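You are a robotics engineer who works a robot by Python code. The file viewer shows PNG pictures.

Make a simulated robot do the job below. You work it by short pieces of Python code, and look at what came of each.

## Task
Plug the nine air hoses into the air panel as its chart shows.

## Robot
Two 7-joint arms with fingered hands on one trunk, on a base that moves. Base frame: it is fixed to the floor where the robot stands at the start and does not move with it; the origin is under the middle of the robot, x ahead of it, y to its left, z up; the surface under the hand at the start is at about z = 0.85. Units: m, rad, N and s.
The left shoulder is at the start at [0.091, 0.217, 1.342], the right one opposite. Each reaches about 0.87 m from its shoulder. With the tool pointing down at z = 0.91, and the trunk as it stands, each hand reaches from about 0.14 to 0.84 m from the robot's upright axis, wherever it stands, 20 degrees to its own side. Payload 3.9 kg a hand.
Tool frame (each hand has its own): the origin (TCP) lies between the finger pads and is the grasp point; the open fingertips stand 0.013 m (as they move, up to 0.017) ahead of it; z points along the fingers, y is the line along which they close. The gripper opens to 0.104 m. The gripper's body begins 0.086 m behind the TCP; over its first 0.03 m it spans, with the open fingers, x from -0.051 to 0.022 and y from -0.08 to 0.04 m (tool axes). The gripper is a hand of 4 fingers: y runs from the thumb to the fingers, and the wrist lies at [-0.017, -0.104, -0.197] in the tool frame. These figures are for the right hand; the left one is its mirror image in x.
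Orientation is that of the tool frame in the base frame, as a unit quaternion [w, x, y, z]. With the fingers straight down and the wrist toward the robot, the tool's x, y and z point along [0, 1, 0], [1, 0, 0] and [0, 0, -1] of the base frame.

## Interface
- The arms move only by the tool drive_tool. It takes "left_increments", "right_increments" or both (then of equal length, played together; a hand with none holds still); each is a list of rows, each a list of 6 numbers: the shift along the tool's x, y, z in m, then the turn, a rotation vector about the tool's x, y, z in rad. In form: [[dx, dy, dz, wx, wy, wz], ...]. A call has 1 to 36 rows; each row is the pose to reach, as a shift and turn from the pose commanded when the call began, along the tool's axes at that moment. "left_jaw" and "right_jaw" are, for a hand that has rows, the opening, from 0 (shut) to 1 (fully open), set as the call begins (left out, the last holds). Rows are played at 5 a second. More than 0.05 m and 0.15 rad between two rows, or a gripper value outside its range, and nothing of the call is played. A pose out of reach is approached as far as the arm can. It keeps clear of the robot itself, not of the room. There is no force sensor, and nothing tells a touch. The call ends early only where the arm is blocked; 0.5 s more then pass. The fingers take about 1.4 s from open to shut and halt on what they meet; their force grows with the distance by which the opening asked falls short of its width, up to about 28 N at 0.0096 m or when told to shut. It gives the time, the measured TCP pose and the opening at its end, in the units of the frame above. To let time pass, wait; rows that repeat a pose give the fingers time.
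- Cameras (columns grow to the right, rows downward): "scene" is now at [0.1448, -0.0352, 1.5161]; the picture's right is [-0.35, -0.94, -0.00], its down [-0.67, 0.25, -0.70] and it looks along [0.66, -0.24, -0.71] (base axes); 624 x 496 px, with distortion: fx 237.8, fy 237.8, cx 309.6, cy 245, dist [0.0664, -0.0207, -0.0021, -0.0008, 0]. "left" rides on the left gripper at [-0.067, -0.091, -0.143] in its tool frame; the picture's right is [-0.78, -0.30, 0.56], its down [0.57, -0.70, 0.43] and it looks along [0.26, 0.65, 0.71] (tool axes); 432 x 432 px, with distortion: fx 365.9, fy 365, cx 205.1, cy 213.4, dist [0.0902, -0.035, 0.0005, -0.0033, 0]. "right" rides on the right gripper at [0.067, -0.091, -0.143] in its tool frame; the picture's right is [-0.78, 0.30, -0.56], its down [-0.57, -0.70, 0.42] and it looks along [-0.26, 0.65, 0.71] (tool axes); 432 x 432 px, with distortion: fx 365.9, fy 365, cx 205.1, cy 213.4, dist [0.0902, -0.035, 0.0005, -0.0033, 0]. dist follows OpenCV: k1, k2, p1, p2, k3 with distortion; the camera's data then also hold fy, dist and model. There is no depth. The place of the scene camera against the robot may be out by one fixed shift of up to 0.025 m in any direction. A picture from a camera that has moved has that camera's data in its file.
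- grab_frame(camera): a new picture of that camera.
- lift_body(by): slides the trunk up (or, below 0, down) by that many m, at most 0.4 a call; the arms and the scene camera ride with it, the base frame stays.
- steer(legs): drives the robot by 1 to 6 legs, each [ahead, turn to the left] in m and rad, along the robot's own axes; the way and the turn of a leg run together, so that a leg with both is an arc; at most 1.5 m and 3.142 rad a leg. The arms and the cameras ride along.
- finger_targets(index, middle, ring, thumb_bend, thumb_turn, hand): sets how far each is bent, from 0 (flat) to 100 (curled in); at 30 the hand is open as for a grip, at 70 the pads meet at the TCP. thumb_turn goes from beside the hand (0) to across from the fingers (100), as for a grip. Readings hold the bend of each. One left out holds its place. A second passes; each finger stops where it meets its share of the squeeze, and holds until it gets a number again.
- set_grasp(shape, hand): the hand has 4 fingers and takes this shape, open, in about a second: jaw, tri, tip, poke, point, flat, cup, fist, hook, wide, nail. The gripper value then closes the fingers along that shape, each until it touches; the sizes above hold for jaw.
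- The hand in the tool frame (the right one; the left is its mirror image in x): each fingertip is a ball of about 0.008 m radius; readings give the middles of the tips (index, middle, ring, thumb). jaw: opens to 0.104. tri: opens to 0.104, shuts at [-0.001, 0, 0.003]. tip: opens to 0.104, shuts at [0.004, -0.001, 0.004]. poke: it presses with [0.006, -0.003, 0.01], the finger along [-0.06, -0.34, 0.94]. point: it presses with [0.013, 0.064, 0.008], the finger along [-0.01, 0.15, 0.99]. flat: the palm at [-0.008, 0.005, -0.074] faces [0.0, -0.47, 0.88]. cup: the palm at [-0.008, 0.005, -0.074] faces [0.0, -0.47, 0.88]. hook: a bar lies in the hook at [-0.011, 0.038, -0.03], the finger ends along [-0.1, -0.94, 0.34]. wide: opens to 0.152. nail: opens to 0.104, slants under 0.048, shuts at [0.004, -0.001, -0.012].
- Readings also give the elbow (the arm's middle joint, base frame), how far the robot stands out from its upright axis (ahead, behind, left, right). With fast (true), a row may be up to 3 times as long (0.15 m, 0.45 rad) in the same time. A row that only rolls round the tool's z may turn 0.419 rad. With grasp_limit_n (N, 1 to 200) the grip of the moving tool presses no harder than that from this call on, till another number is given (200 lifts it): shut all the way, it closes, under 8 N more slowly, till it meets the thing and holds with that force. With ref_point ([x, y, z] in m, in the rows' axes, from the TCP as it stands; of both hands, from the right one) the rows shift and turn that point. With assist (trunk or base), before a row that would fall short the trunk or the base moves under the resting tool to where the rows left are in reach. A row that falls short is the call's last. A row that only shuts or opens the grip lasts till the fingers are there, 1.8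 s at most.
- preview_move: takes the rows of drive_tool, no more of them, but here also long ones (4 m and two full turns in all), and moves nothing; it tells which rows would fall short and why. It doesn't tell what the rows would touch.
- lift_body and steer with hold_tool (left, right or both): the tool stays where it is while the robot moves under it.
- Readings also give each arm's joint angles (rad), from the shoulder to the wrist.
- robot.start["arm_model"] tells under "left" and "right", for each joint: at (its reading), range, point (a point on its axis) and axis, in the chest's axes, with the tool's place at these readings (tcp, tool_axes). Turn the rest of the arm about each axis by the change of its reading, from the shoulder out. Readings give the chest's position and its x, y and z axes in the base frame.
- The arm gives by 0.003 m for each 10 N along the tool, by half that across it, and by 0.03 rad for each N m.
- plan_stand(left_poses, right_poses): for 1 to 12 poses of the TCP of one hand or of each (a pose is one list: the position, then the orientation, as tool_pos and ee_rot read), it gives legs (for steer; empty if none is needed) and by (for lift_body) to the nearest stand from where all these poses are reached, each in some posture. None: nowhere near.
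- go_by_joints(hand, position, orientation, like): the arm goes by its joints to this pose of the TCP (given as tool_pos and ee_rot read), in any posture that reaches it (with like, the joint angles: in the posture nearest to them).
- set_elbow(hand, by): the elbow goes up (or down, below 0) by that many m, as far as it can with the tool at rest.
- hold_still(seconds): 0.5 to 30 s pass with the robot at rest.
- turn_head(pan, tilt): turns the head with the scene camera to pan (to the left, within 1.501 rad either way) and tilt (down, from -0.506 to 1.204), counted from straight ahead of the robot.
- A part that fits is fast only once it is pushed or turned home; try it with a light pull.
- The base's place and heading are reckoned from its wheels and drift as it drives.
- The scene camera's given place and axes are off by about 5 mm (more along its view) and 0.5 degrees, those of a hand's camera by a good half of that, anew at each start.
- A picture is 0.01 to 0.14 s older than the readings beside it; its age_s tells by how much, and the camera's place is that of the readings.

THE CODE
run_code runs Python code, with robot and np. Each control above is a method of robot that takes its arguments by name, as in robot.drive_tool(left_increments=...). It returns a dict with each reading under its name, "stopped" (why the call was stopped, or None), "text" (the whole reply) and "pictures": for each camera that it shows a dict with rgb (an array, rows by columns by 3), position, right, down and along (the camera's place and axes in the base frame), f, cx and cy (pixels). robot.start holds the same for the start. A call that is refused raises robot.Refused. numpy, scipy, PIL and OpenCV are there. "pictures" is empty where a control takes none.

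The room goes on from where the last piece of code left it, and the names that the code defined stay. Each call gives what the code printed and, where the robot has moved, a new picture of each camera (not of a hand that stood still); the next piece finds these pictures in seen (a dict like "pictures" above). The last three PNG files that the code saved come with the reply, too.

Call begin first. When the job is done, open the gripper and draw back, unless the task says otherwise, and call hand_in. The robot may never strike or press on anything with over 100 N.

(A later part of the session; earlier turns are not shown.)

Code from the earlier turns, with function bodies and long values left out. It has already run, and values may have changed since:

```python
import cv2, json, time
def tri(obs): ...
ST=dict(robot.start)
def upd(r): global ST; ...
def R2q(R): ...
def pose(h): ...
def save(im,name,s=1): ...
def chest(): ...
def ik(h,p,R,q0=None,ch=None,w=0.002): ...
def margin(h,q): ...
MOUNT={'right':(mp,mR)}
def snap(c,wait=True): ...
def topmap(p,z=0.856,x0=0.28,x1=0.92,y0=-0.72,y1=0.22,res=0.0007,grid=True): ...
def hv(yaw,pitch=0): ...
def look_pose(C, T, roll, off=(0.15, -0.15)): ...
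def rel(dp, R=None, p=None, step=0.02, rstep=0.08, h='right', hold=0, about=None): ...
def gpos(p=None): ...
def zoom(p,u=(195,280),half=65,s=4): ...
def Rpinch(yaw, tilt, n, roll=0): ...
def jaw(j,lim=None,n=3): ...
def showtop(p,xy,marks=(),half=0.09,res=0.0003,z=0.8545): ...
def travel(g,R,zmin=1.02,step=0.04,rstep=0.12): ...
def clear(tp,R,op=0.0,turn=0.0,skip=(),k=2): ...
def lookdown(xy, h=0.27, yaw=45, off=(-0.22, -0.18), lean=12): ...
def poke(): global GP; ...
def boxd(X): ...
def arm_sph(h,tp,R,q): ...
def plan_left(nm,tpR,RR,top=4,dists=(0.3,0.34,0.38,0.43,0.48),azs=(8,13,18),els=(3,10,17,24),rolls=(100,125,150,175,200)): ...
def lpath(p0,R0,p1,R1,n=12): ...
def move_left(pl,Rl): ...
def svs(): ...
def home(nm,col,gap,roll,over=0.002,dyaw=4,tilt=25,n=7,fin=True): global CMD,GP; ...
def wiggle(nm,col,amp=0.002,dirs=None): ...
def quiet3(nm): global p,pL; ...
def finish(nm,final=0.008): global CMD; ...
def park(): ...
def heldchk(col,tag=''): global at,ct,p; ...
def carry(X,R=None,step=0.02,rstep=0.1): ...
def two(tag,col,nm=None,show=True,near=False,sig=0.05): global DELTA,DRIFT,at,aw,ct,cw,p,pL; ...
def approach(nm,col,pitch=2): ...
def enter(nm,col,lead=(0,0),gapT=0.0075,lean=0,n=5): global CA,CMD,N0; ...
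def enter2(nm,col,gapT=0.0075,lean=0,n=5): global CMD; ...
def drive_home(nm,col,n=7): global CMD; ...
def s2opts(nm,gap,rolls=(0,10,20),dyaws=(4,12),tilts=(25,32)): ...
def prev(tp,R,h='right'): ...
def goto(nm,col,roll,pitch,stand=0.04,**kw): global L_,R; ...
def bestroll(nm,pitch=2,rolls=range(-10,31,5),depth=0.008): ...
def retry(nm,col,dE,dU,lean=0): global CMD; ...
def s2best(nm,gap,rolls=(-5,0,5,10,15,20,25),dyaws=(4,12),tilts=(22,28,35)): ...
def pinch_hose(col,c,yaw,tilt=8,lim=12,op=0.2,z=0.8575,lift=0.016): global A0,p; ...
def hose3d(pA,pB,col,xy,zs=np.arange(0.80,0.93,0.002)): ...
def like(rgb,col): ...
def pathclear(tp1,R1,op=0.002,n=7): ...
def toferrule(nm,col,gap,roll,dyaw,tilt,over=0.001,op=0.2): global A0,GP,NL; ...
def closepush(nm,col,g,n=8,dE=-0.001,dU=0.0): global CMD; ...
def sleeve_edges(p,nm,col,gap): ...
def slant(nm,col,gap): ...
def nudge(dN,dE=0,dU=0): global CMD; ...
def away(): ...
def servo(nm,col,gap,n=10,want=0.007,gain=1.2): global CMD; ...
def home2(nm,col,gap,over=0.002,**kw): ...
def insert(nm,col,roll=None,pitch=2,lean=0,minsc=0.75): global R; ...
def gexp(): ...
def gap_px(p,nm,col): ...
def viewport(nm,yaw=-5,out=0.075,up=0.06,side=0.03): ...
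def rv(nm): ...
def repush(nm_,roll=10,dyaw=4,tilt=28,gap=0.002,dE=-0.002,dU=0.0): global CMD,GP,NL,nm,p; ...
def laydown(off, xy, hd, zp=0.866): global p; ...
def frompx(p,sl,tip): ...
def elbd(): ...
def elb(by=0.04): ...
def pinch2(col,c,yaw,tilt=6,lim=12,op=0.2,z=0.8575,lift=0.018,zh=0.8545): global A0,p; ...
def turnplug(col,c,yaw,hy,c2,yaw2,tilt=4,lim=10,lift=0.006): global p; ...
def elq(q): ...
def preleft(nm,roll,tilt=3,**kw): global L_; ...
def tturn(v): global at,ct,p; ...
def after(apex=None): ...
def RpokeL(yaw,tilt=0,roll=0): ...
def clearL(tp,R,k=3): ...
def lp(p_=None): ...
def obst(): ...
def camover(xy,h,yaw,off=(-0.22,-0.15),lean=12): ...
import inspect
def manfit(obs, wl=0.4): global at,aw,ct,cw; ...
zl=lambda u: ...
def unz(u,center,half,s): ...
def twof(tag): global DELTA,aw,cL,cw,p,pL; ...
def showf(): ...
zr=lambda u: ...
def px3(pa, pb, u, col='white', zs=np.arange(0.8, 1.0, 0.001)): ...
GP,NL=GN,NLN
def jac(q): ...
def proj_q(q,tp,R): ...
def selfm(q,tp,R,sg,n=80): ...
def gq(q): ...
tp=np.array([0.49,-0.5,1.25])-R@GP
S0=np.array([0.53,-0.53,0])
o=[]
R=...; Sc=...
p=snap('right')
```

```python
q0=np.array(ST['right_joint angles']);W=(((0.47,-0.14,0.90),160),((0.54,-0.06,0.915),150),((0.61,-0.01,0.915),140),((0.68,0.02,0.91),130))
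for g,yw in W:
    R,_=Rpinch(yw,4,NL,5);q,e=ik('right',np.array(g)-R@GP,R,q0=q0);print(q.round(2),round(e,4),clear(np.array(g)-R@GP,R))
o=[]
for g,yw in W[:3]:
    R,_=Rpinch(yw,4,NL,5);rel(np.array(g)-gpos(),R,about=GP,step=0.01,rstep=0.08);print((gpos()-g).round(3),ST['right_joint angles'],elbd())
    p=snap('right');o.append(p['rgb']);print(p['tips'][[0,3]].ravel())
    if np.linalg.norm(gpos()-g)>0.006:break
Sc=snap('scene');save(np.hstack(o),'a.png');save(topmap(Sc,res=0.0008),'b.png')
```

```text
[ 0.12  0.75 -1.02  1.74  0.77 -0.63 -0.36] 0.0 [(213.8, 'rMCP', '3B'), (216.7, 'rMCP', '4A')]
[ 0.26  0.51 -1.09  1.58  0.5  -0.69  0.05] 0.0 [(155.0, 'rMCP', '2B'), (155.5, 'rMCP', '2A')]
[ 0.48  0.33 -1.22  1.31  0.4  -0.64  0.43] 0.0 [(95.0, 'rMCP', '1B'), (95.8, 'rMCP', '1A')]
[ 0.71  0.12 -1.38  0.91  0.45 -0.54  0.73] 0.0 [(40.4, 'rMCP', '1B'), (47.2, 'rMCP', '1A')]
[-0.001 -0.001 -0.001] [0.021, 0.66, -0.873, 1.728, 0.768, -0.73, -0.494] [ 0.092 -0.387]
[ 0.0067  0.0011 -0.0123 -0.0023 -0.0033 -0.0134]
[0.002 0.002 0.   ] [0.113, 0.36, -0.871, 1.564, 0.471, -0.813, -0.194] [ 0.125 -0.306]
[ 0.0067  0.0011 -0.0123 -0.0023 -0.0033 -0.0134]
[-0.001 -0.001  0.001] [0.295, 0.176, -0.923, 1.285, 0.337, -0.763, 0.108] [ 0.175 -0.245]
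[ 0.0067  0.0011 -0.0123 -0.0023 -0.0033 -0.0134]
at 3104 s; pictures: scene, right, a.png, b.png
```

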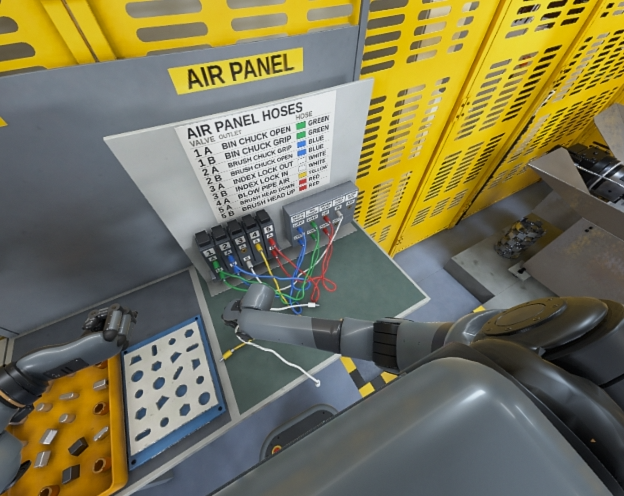

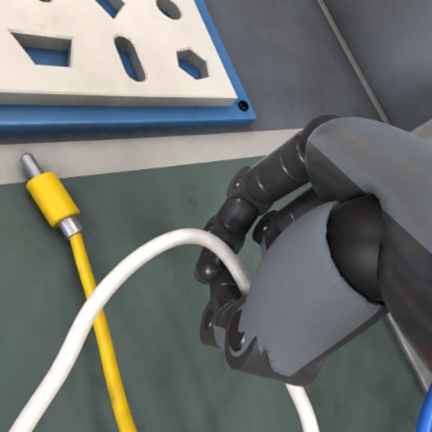

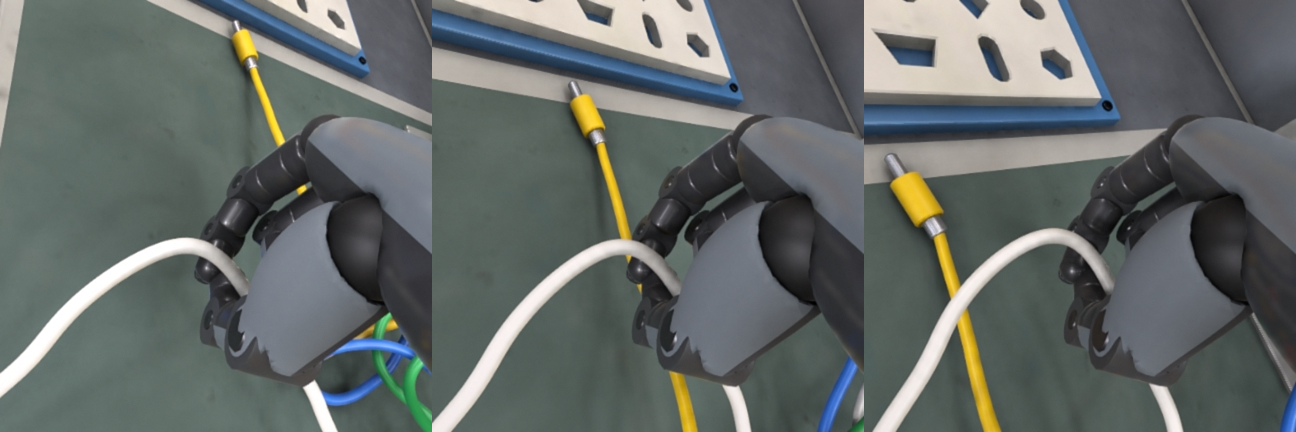

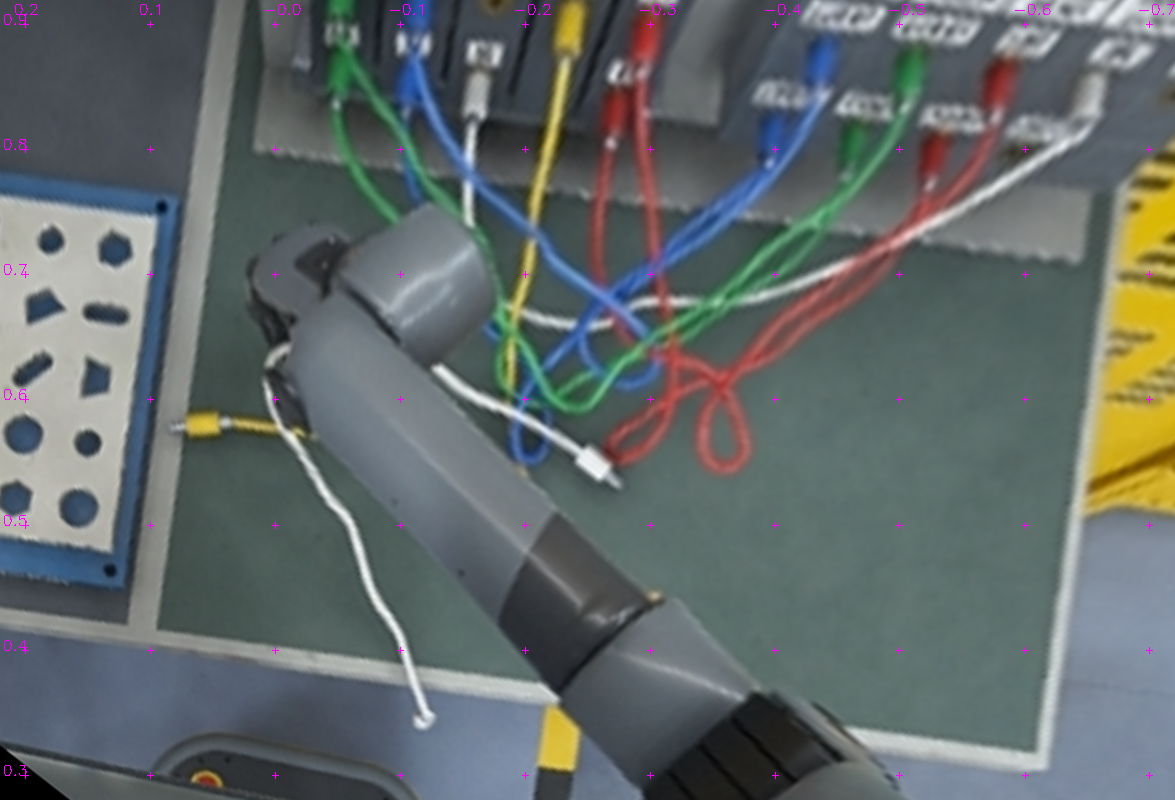

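```python
upd(robot.lift_body(by=-0.08,hold_tool='right'));upd(robot.set_elbow(hand='right',by=0.05));print(chest()[0],elbd(),ST['right_joint angles'])
o=[]
for g,yw in(((0.625,0.015,0.97),135),((0.65,0.03,1.0),130)):
    R,_=Rpinch(yw,4,NL,0);rel(np.array(g)-gpos(),R,about=GP,step=0.008,rstep=0.08);print((gpos()-g).round(3),ST['right_joint angles'],elbd())
    p=snap('right');print(p['tips'][[0,3]].ravel());Sc=snap('scene',False);o.append(zoom(Sc,(275,320),80,4))
save(np.hstack(o),'a.png')
```

```text
[0.1367 0.0418 1.4076] [ 0.236 -0.319] [0.538, 0.476, -1.21, 1.614, 0.45, -0.836, 0.503]
[-0.001  0.002  0.001] [0.532, 0.457, -1.154, 1.714, 0.36, -0.899, 0.632] [ 0.236 -0.313]
[ 0.0067  0.0011 -0.0123 -0.0023 -0.0033 -0.0134]
[ 0.001 -0.002  0.001] [0.579, 0.382, -1.112, 1.679, 0.326, -0.998, 0.712] [ 0.251 -0.291]
[ 0.0067  0.0011 -0.0123 -0.0023 -0.0033 -0.0134]
at 3116 s; pictures: scene, right, left, a.png
```

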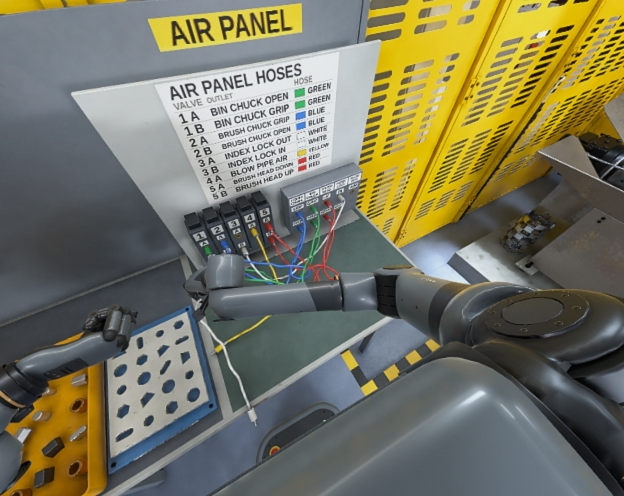

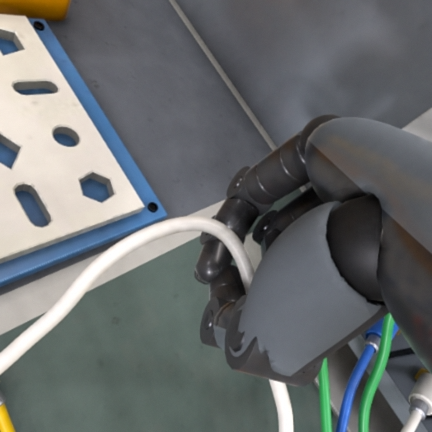

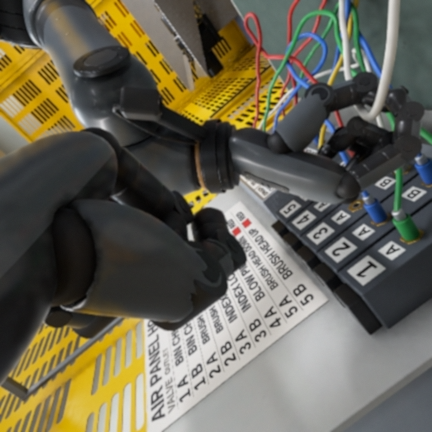

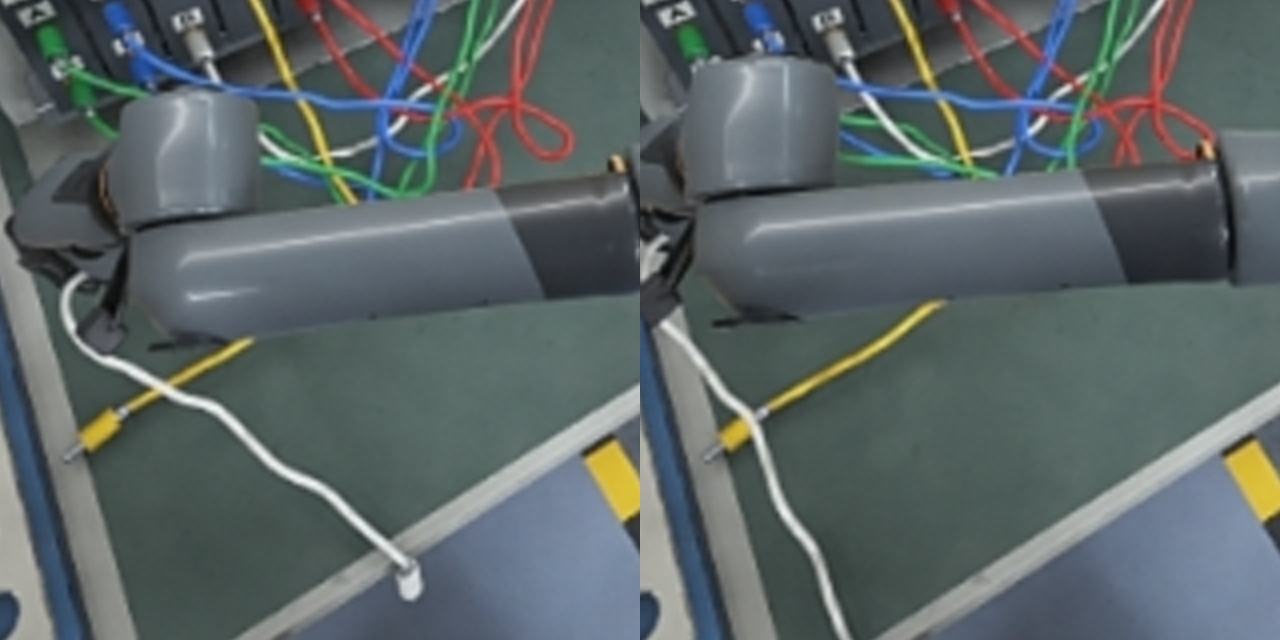

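```python
pl0,Rl0=pose('left')
pl,Rl=look_pose(np.array([0.52,0.27,1.12]),np.array([0.56,-0.1,0.87]),125,(0.2,-0.15));print(pl,ik('left',pl,Rl),pl0,pl0+Rl0@MOUNT['left'][0])
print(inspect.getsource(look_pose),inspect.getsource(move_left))
Sc=snap('scene');save(topmap(Sc,res=0.0008),'b.png')
```

```text
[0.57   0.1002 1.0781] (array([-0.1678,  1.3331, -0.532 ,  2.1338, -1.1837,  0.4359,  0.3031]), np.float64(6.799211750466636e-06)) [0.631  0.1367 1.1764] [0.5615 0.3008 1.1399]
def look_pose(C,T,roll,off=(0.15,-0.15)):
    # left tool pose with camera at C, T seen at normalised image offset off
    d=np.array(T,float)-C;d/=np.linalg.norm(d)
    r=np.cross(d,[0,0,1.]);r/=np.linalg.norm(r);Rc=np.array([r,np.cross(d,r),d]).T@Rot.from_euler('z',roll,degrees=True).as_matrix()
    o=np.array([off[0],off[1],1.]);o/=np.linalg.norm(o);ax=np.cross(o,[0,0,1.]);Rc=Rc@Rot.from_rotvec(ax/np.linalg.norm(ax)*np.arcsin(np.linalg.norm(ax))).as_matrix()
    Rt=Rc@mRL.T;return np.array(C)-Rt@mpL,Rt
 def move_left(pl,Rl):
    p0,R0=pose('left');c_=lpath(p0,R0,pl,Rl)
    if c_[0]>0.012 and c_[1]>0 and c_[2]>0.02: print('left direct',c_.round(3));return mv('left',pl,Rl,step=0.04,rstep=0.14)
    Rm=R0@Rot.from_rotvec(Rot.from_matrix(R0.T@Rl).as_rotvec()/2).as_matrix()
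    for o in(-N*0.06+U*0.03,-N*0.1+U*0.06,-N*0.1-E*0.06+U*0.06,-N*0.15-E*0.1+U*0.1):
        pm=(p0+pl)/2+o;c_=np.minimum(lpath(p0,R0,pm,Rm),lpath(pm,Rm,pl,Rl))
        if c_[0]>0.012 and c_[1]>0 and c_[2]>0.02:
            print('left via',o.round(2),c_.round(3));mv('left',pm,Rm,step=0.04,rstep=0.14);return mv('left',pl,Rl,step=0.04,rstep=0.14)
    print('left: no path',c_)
at 3119 s; pictures: scene, b.png
```

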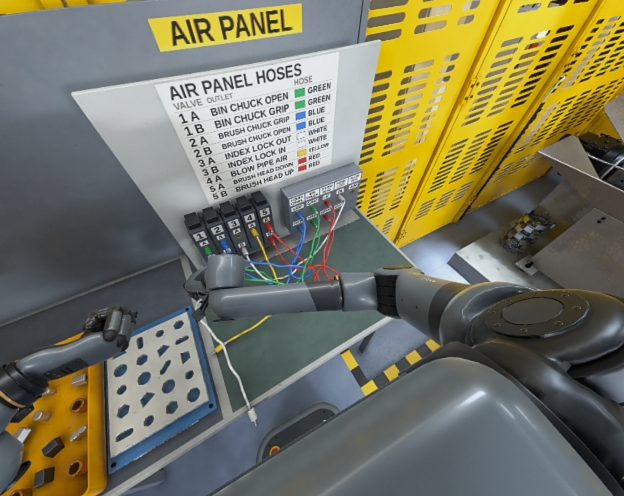

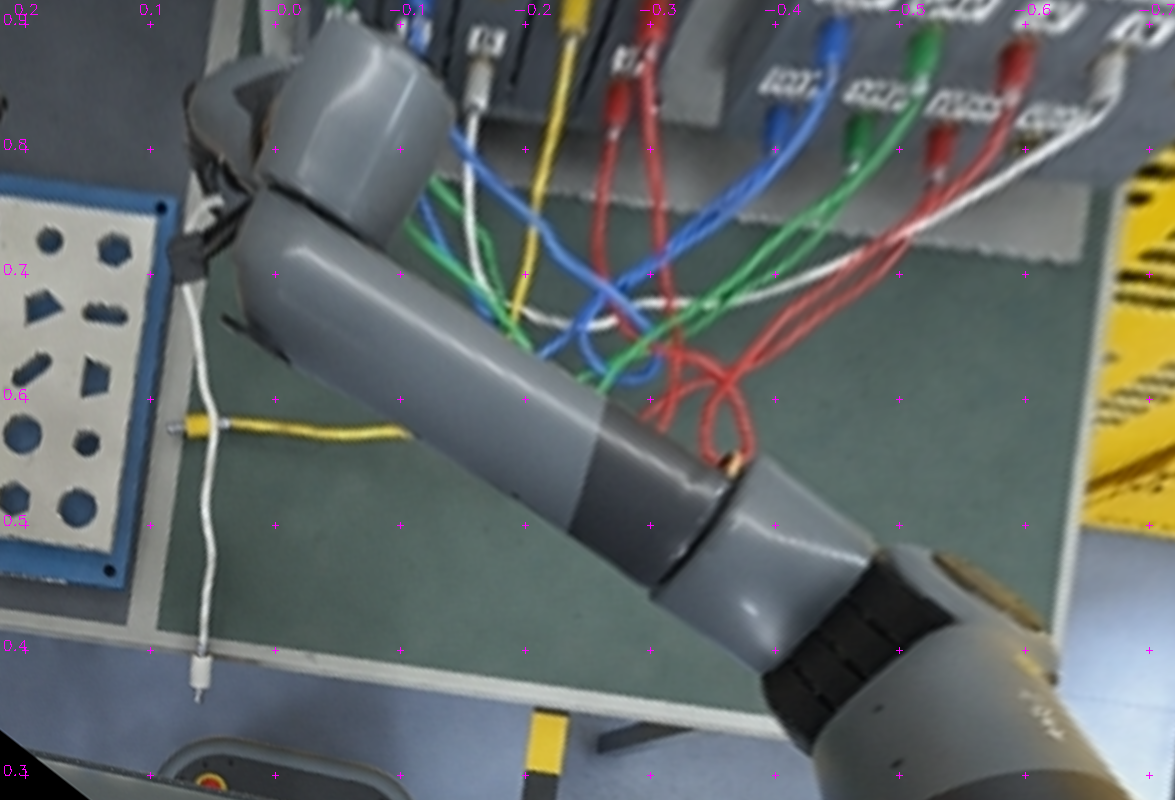

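```python
pl,Rl=look_pose(np.array([0.46,0.38,1.12]),np.array([0.56,-0.08,0.88]),150,(0.25,-0.15));q,e=ik('left',pl,Rl);print(pl,q.round(2),e,margin('left',q))
if e<0.002: move_left(pl,Rl)
pL=snap('left');save(cv2.resize(pL['rgb'],None,fx=2,fy=2,interpolation=cv2.INTER_CUBIC),'a.png')
```

```text
[0.4937 0.2015 1.11  ] [-0.85  0.4   0.28  2.17 -1.4   1.28 -0.48] 1.7081172777434468e-05 0.2974167223794525
left direct [0.198 0.281 0.091]
mv err [-0.0029 -0.0019 -0.0002] 0.007 ["left joints allow a turn about the tool's z of: [1.047, -3.665]", 'trunk travel left (down, up): [-0.86, 0.08]']
at 3123 s; pictures: scene, left, a.png
```

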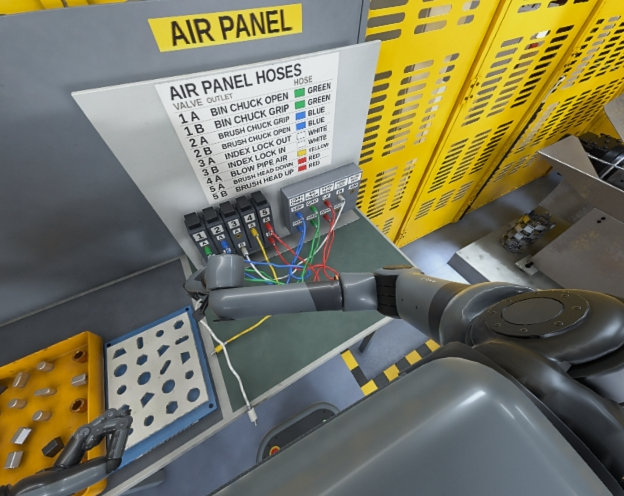

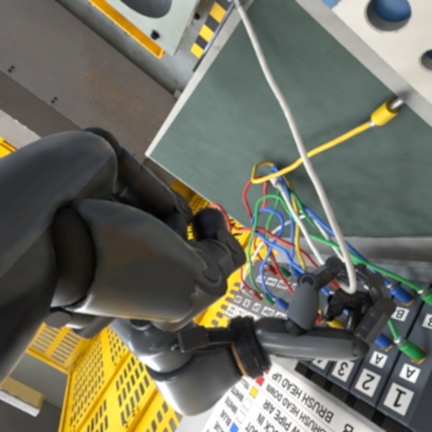

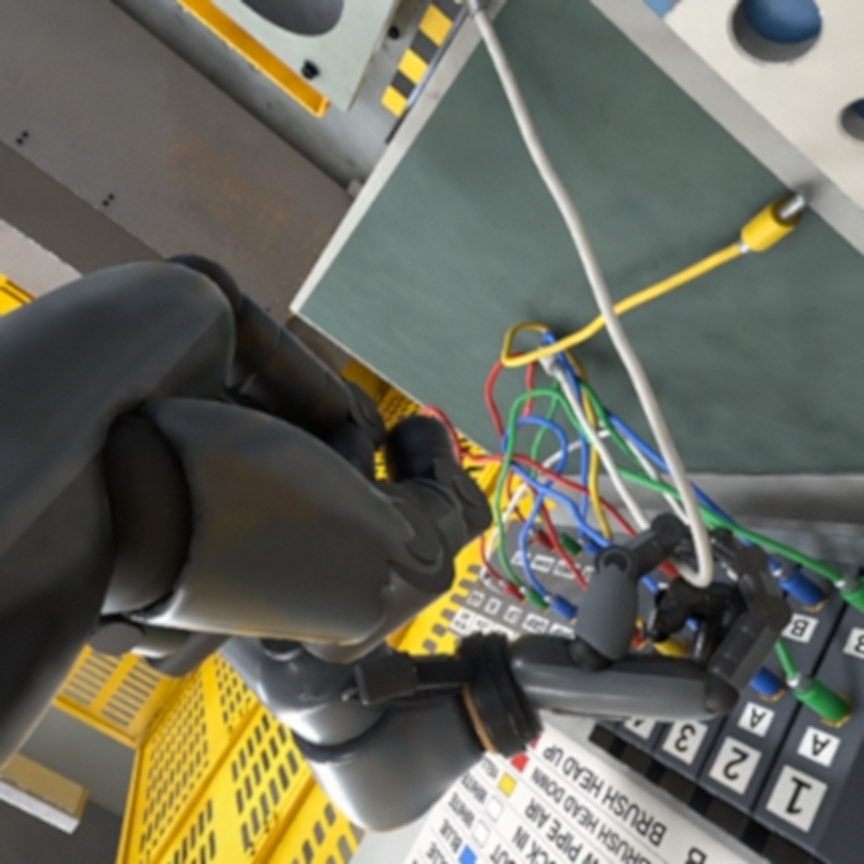

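```python
o=[]
for g,yw in(((0.63,0.0,0.96),135),((0.62,-0.03,0.915),140),((0.63,-0.035,0.872),140)):
    R,_=Rpinch(yw,4,NL,0);rel(np.array(g)-gpos(),R,about=GP,step=0.008,rstep=0.08);print((gpos()-g).round(3),ST['right_joint angles'],elbd())
    pL=snap('left');o.append(pL['rgb'])
p=snap('right');Sc=snap('scene',False);save(np.hstack(o),'a.png');save(topmap(Sc,res=0.0008),'b.png')
```

```text
[-0.    -0.     0.001] [0.518, 0.473, -1.14, 1.689, 0.368, -0.864, 0.607] [ 0.231 -0.322]
[-0.001 -0.     0.   ] [0.508, 0.536, -1.183, 1.614, 0.469, -0.7, 0.456] [ 0.226 -0.337]
[-0.  0. -0.] [0.511, 0.457, -1.203, 1.428, 0.485, -0.592, 0.412] [ 0.231 -0.314]
at 3135 s; pictures: scene, right, a.png, b.png
```

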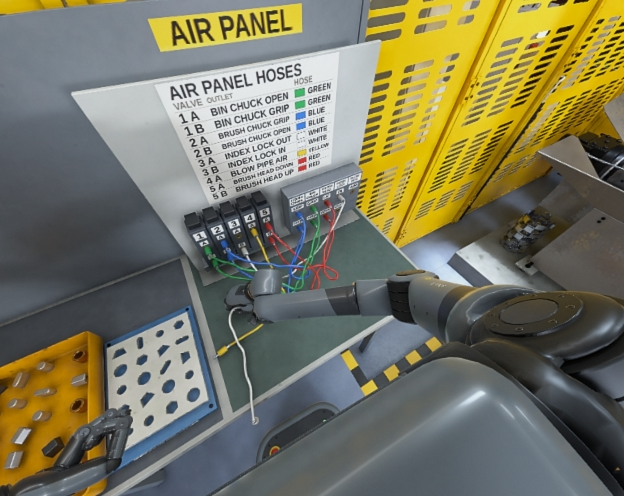

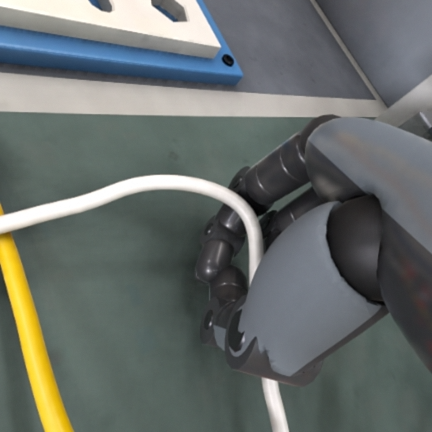

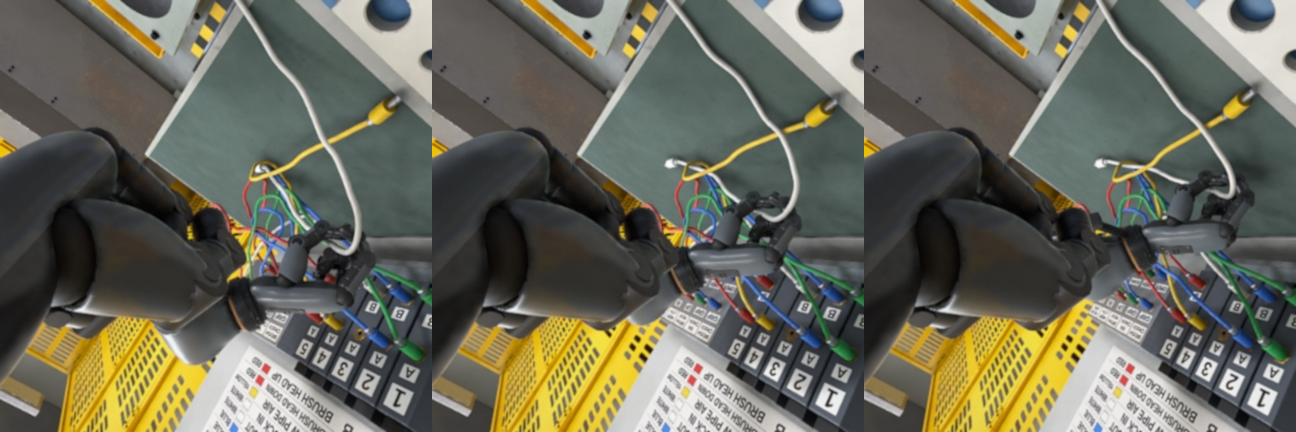

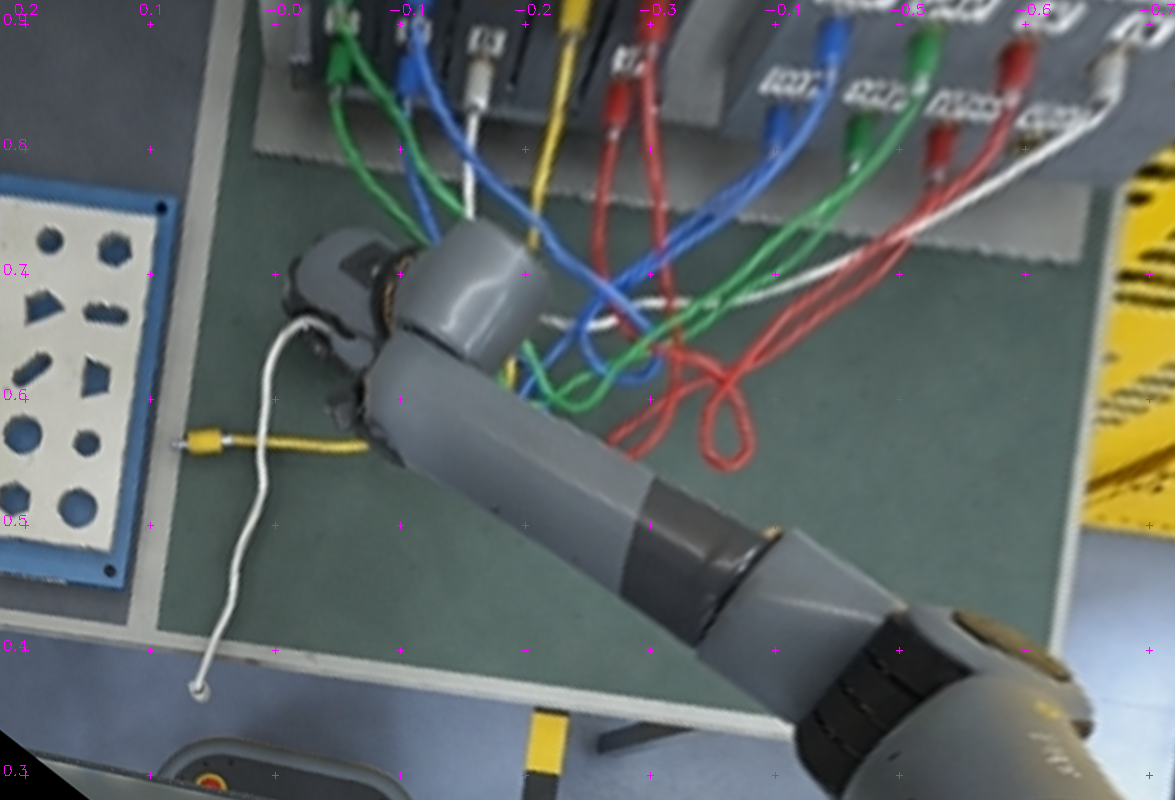

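```python
rel([0,0,-0.008],step=0.005);jaw(0.42,200);p=snap('right');o=[p['rgb']];rel([0,0,0.03],step=0.008);p=snap('right');o.append(p['rgb']);rel([-0.03,0,0.06],step=0.015);p=snap('right');o.append(p['rgb']);save(np.hstack(o),'a.png')
```

```text
at 3144 s; pictures: scene, right, a.png
```

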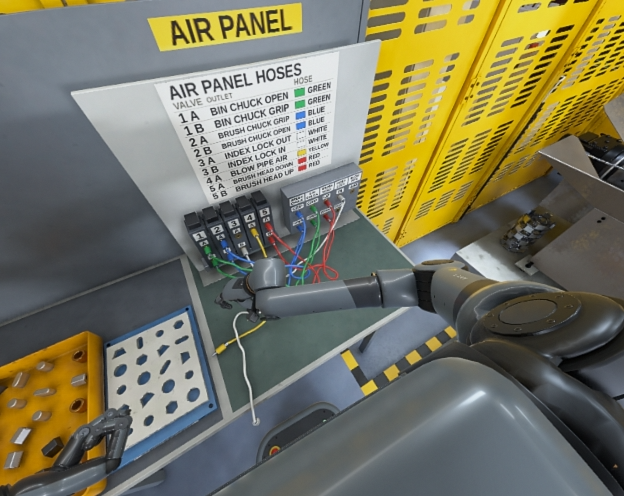

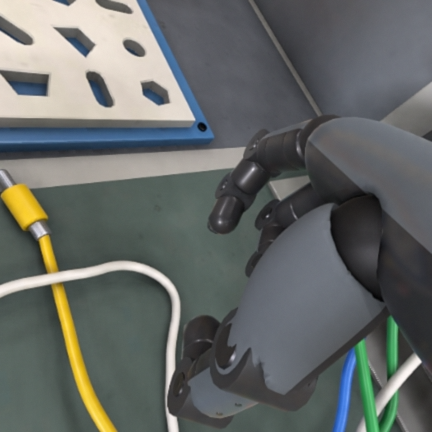

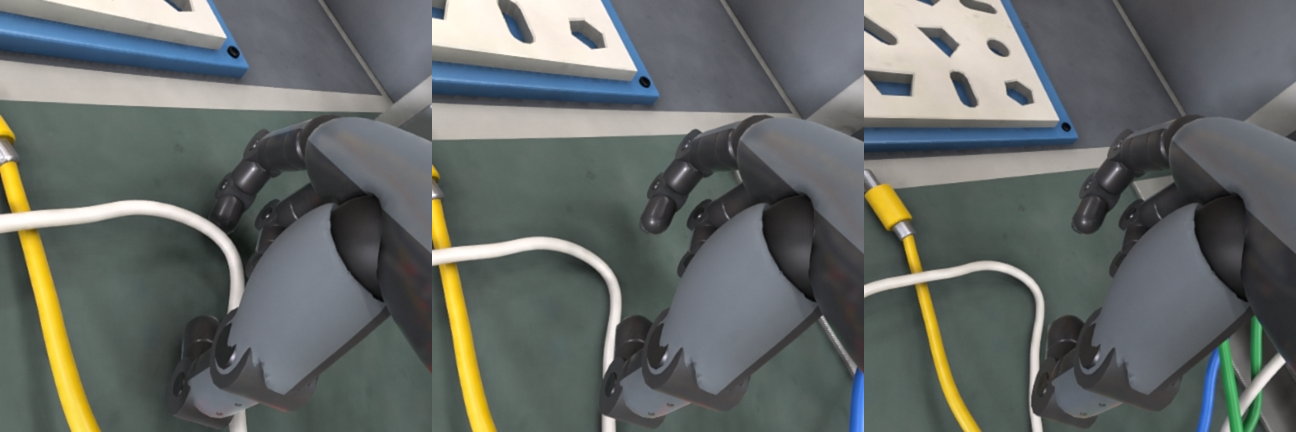

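```python
jaw(0.2,200,n=1);rel([-0.06,-0.05,0.08],step=0.025)
pA=lookdown((0.52,-0.2),h=0.3,yaw=60);print(gpos(),elbd(),ST['right_joint angles'])
rel(np.array([0.0,-0.05,0.0]));pB=snap('right');Sc=snap('scene',False)
save(np.hstack([pA['rgb'],pB['rgb']]),'a.png');save(topmap(Sc,res=0.0008),'b.png');save(showtop(pA,(0.53,-0.19),half=0.1),'c.png')
```

```text
[ 0.3989 -0.2219  0.9955] [-0.072 -0.327] [-0.567, 0.438, -0.407, 2.409, 0.045, -1.415, 0.827]
at 3153 s; pictures: scene, right, a.png, b.png, c.png
```

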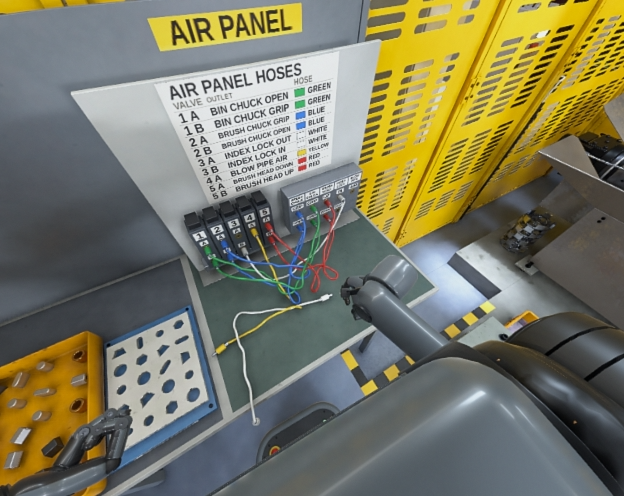

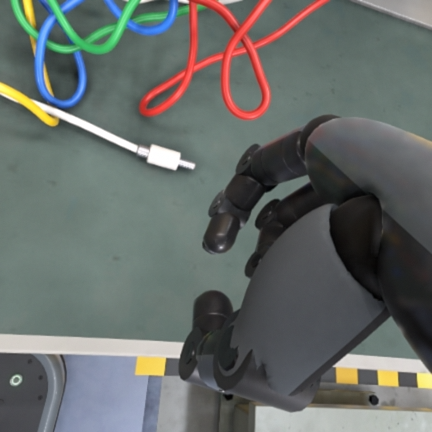

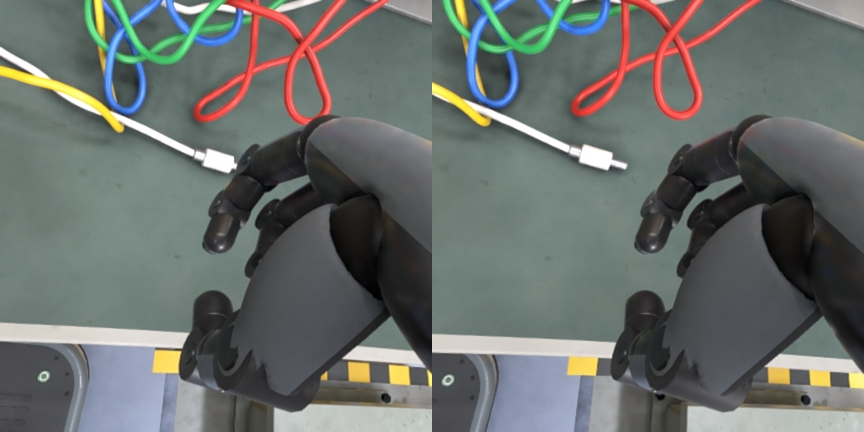

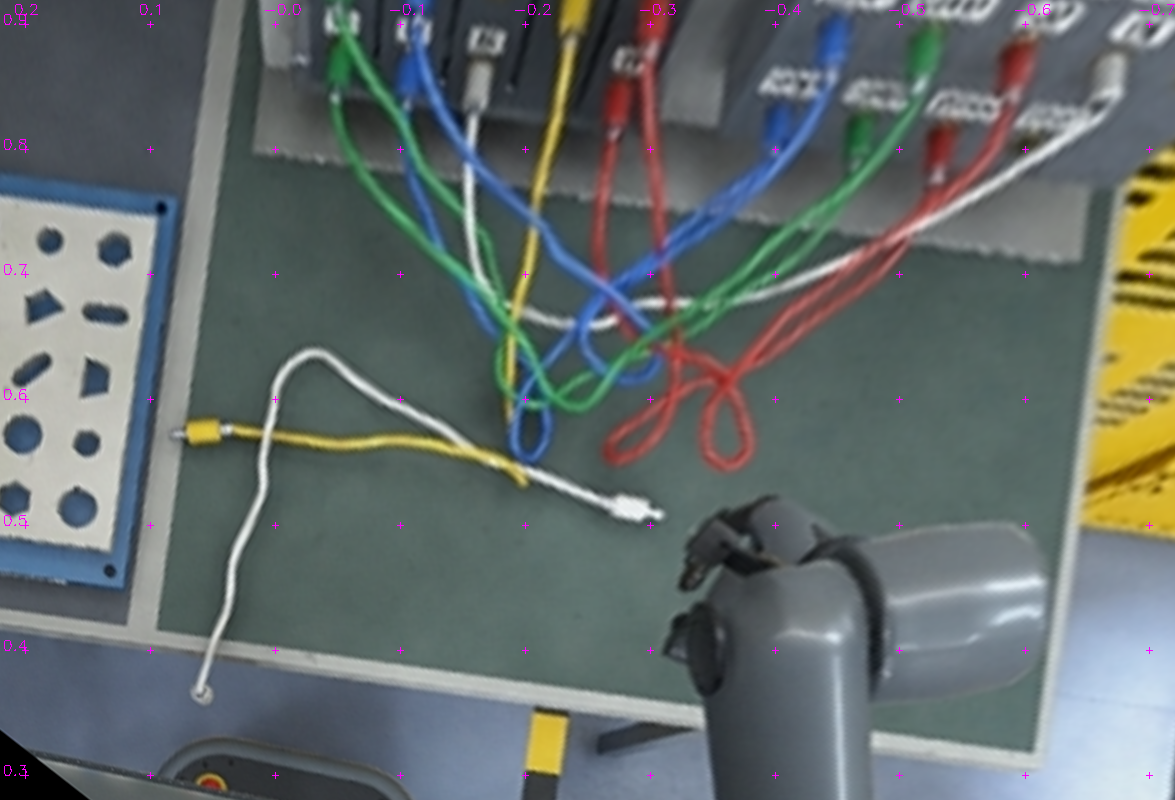

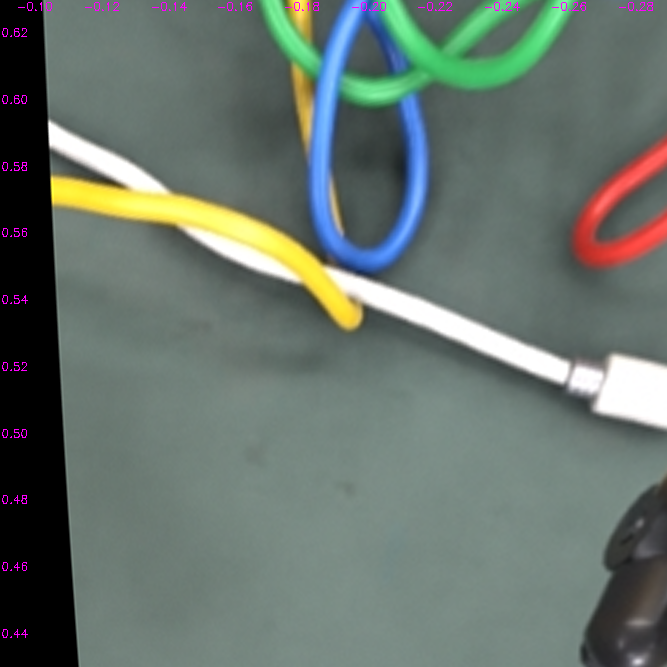

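```python
upd(robot.set_elbow(hand='right',by=0.08));print(elbd(),ST['right_joint angles'])
for yw in(130,150,165):
    R,_=Rpinch(yw,4,NL);q,e=ik('right',np.array([0.46,0.032,0.858])-R@GP,R);print(yw,q.round(2),round(e,4),elq(q))
rel([0.08,0.08,0.02],step=0.03)
R,_=Rpinch(155,4,NL);travel([0.475,0.0,0.92],R,zmin=1.0);print(elbd(),ST['right_joint angles'])
pA=snap('right');rel(hv(70)*0.03);pB=snap('right')
for xy in[(0.46,0.03),(0.445,0.033),(0.43,0.037)]: print(hose3d(pA,pB,'white',xy,zs=np.arange(0.845,0.89,0.001)))
save(np.hstack([pA['rgb'],pB['rgb']]),'a.png')
```

```text
[-0.029 -0.454] [-0.506, 0.986, -0.386, 2.414, 0.346, -1.196, 1.164]
130 [ 0.04  0.45 -1.25  1.71 -0.27 -0.76  0.88] 0.0 [ 0.092 -0.325  1.134]
150 [ 0.1   0.48 -1.22  1.75  0.12 -0.69  0.33] 0.0 [ 0.112 -0.334  1.14 ]
165 [ 0.17  0.48 -1.19  1.76  0.46 -0.72 -0.09] 0.0 [ 0.133 -0.334  1.143]
[ 0.151 -0.378] [0.244, 0.668, -1.223, 1.981, 0.347, -0.768, 0.276]
(array([0.4621, 0.0405, 0.866 ]), np.float64(171.8462423556785), np.float64(6.653192843659916e-05))
(array([0.445 , 0.0423, 0.864 ]), np.float64(178.57770639461222), np.float64(9.100365622570073e-05))
(array([0.431 , 0.0444, 0.862 ]), np.float64(169.5378291610983), np.float64(7.169331216379531e-05))
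at 3161 s; pictures: scene, right, a.png
```

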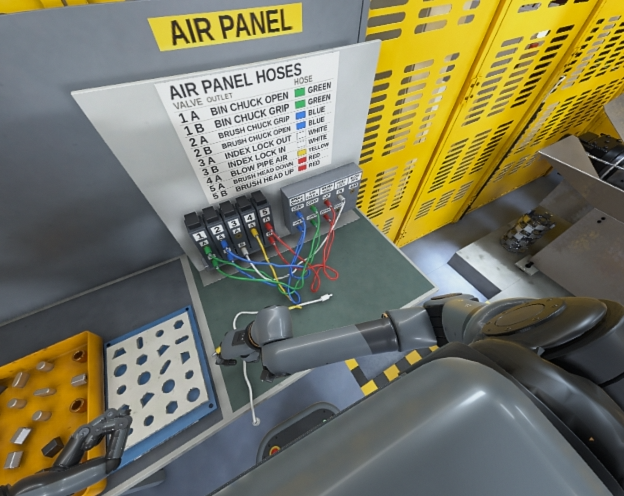

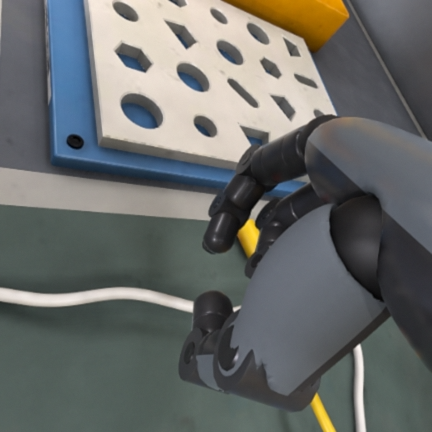

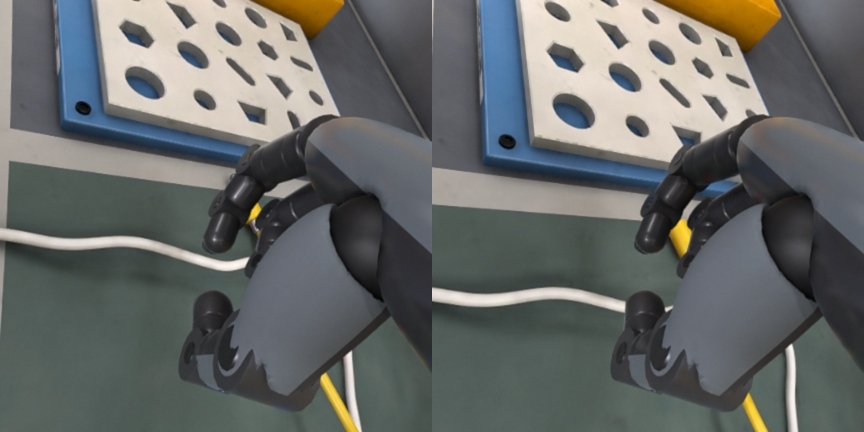

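```python
R,_=Rpinch(168,4,NL);rel(np.array([0.44,0.04,0.892])-gpos(),R,about=GP,step=0.015);print(elbd(),ST['right_joint angles'])
im=pinch2('white',np.array([0.44,0.043]),168,tilt=4,z=0.8625,zh=0.8632,lift=0.03);save(im,'a.png')
```

```text
[ 0.17  -0.357] [0.323, 0.607, -1.374, 1.901, 0.41, -0.705, 0.14]
clear [(271.7, 'rMCP', '1B'), (281.0, 'palm', '1B')]
hose [0.4399 0.0427 0.8632] 175.0764442476034 [-0.0001 -0.0003  0.0007]
[-0.0001  0.0007  0.0006]
0.0004 [ 0.0077  0.0053 -0.0116  0.0017 -0.0121 -0.0129] [ 0.173 -0.361]
at 3171 s; pictures: scene, right, a.png
```

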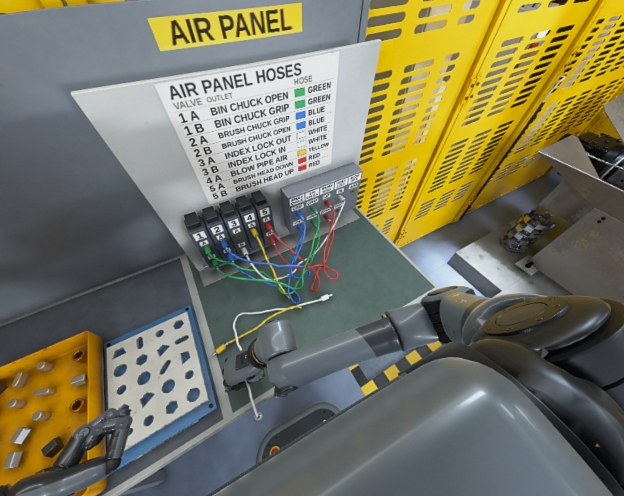

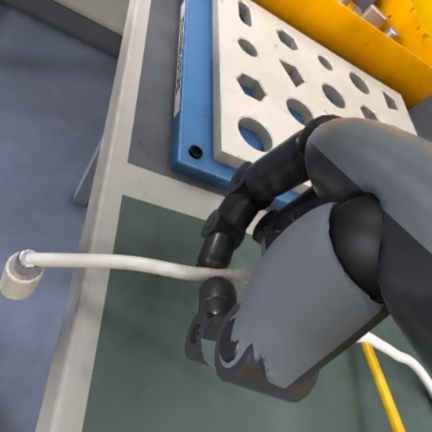

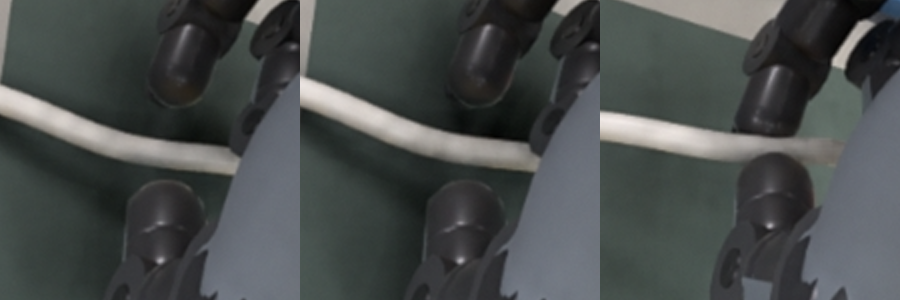

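```python
rel([0.02,-0.01,0.04],step=0.012)
for g,yw in(((0.485,-0.05,0.94),180),((0.49,-0.13,0.935),200)):
    R,_=Rpinch(yw,4,NL);rel(np.array(g)-gpos(),R,about=GP,step=0.012,rstep=0.08);print(ST['right_joint angles'],elbd())
robot.hold_still(seconds=1.5);p=snap('right');Sc=snap('scene',False);pL=snap('left',False);save(np.hstack([p['rgb'],zoom(Sc,(285,340),54,4),pL['rgb']]),'a.png');print(gpos(p))
```

```text
[0.616, 0.892, -1.368, 2.025, 1.044, -0.654, -0.293] [ 0.236 -0.412]
[0.766, 0.979, -1.372, 1.885, 1.662, -0.801, -1.058] [ 0.259 -0.424]
[ 0.4908 -0.1301  0.935 ]
at 3178 s; pictures: scene, right, a.png
```

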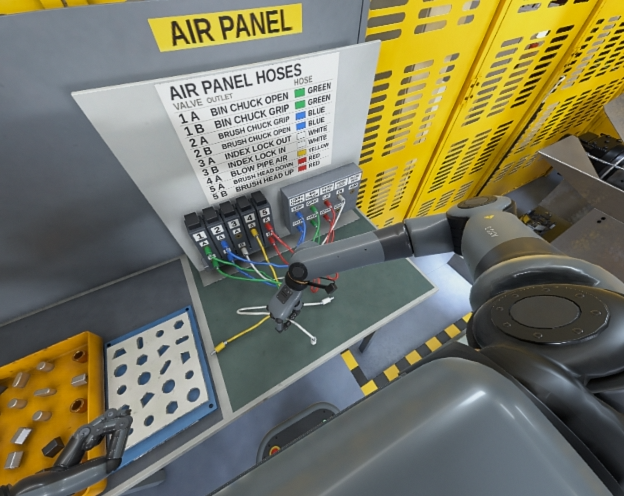

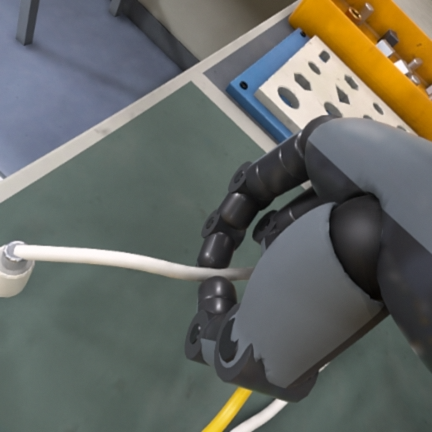

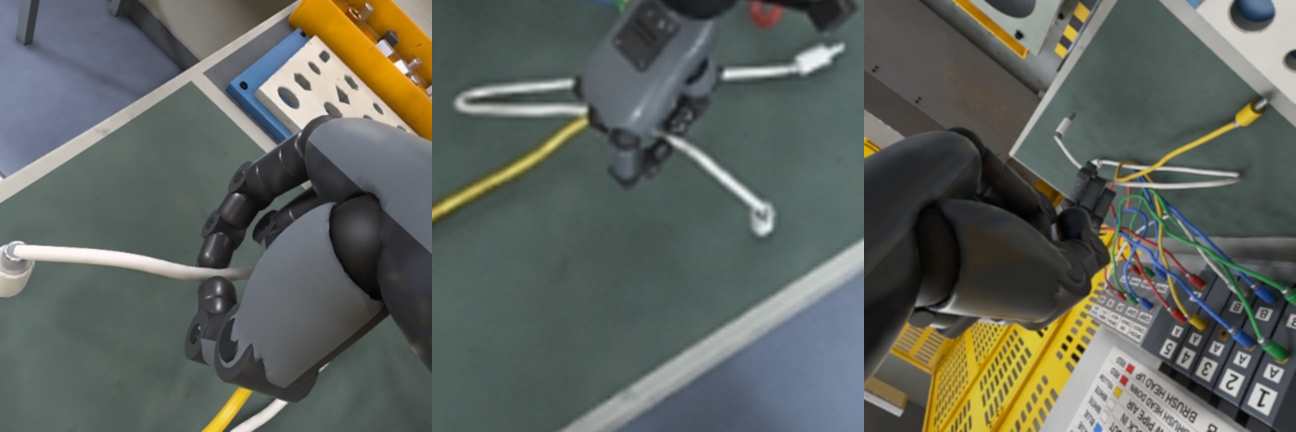

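```python
H,r_=tri([(p,np.array([14.,252])),(pL,np.array([192.,136])),(Sc,np.array([313.5,338.5]))]);off=H-gpos(p);print(H,r_,off)
im=laydown(off,(0.425,-0.125),108,zp=0.864);print(gpos(),elbd(),ST['right_joint angles']);Sc=snap('scene',False);save(np.hstack([im,zoom(Sc,(285,340),54,4)]),'a.png')
```

```text
[ 0.4176 -0.1605  0.9084] [array([-1.7,  0.9]), array([0.7, 1.2]), array([0.1, 0.8])] [-0.0732 -0.0303 -0.0266]
[ 0.5186 -0.153   0.8653] [ 0.261 -0.392] [0.71, 0.806, -1.342, 1.536, 1.761, -0.834, -1.319]
at 3188 s; pictures: scene, right, a.png
```

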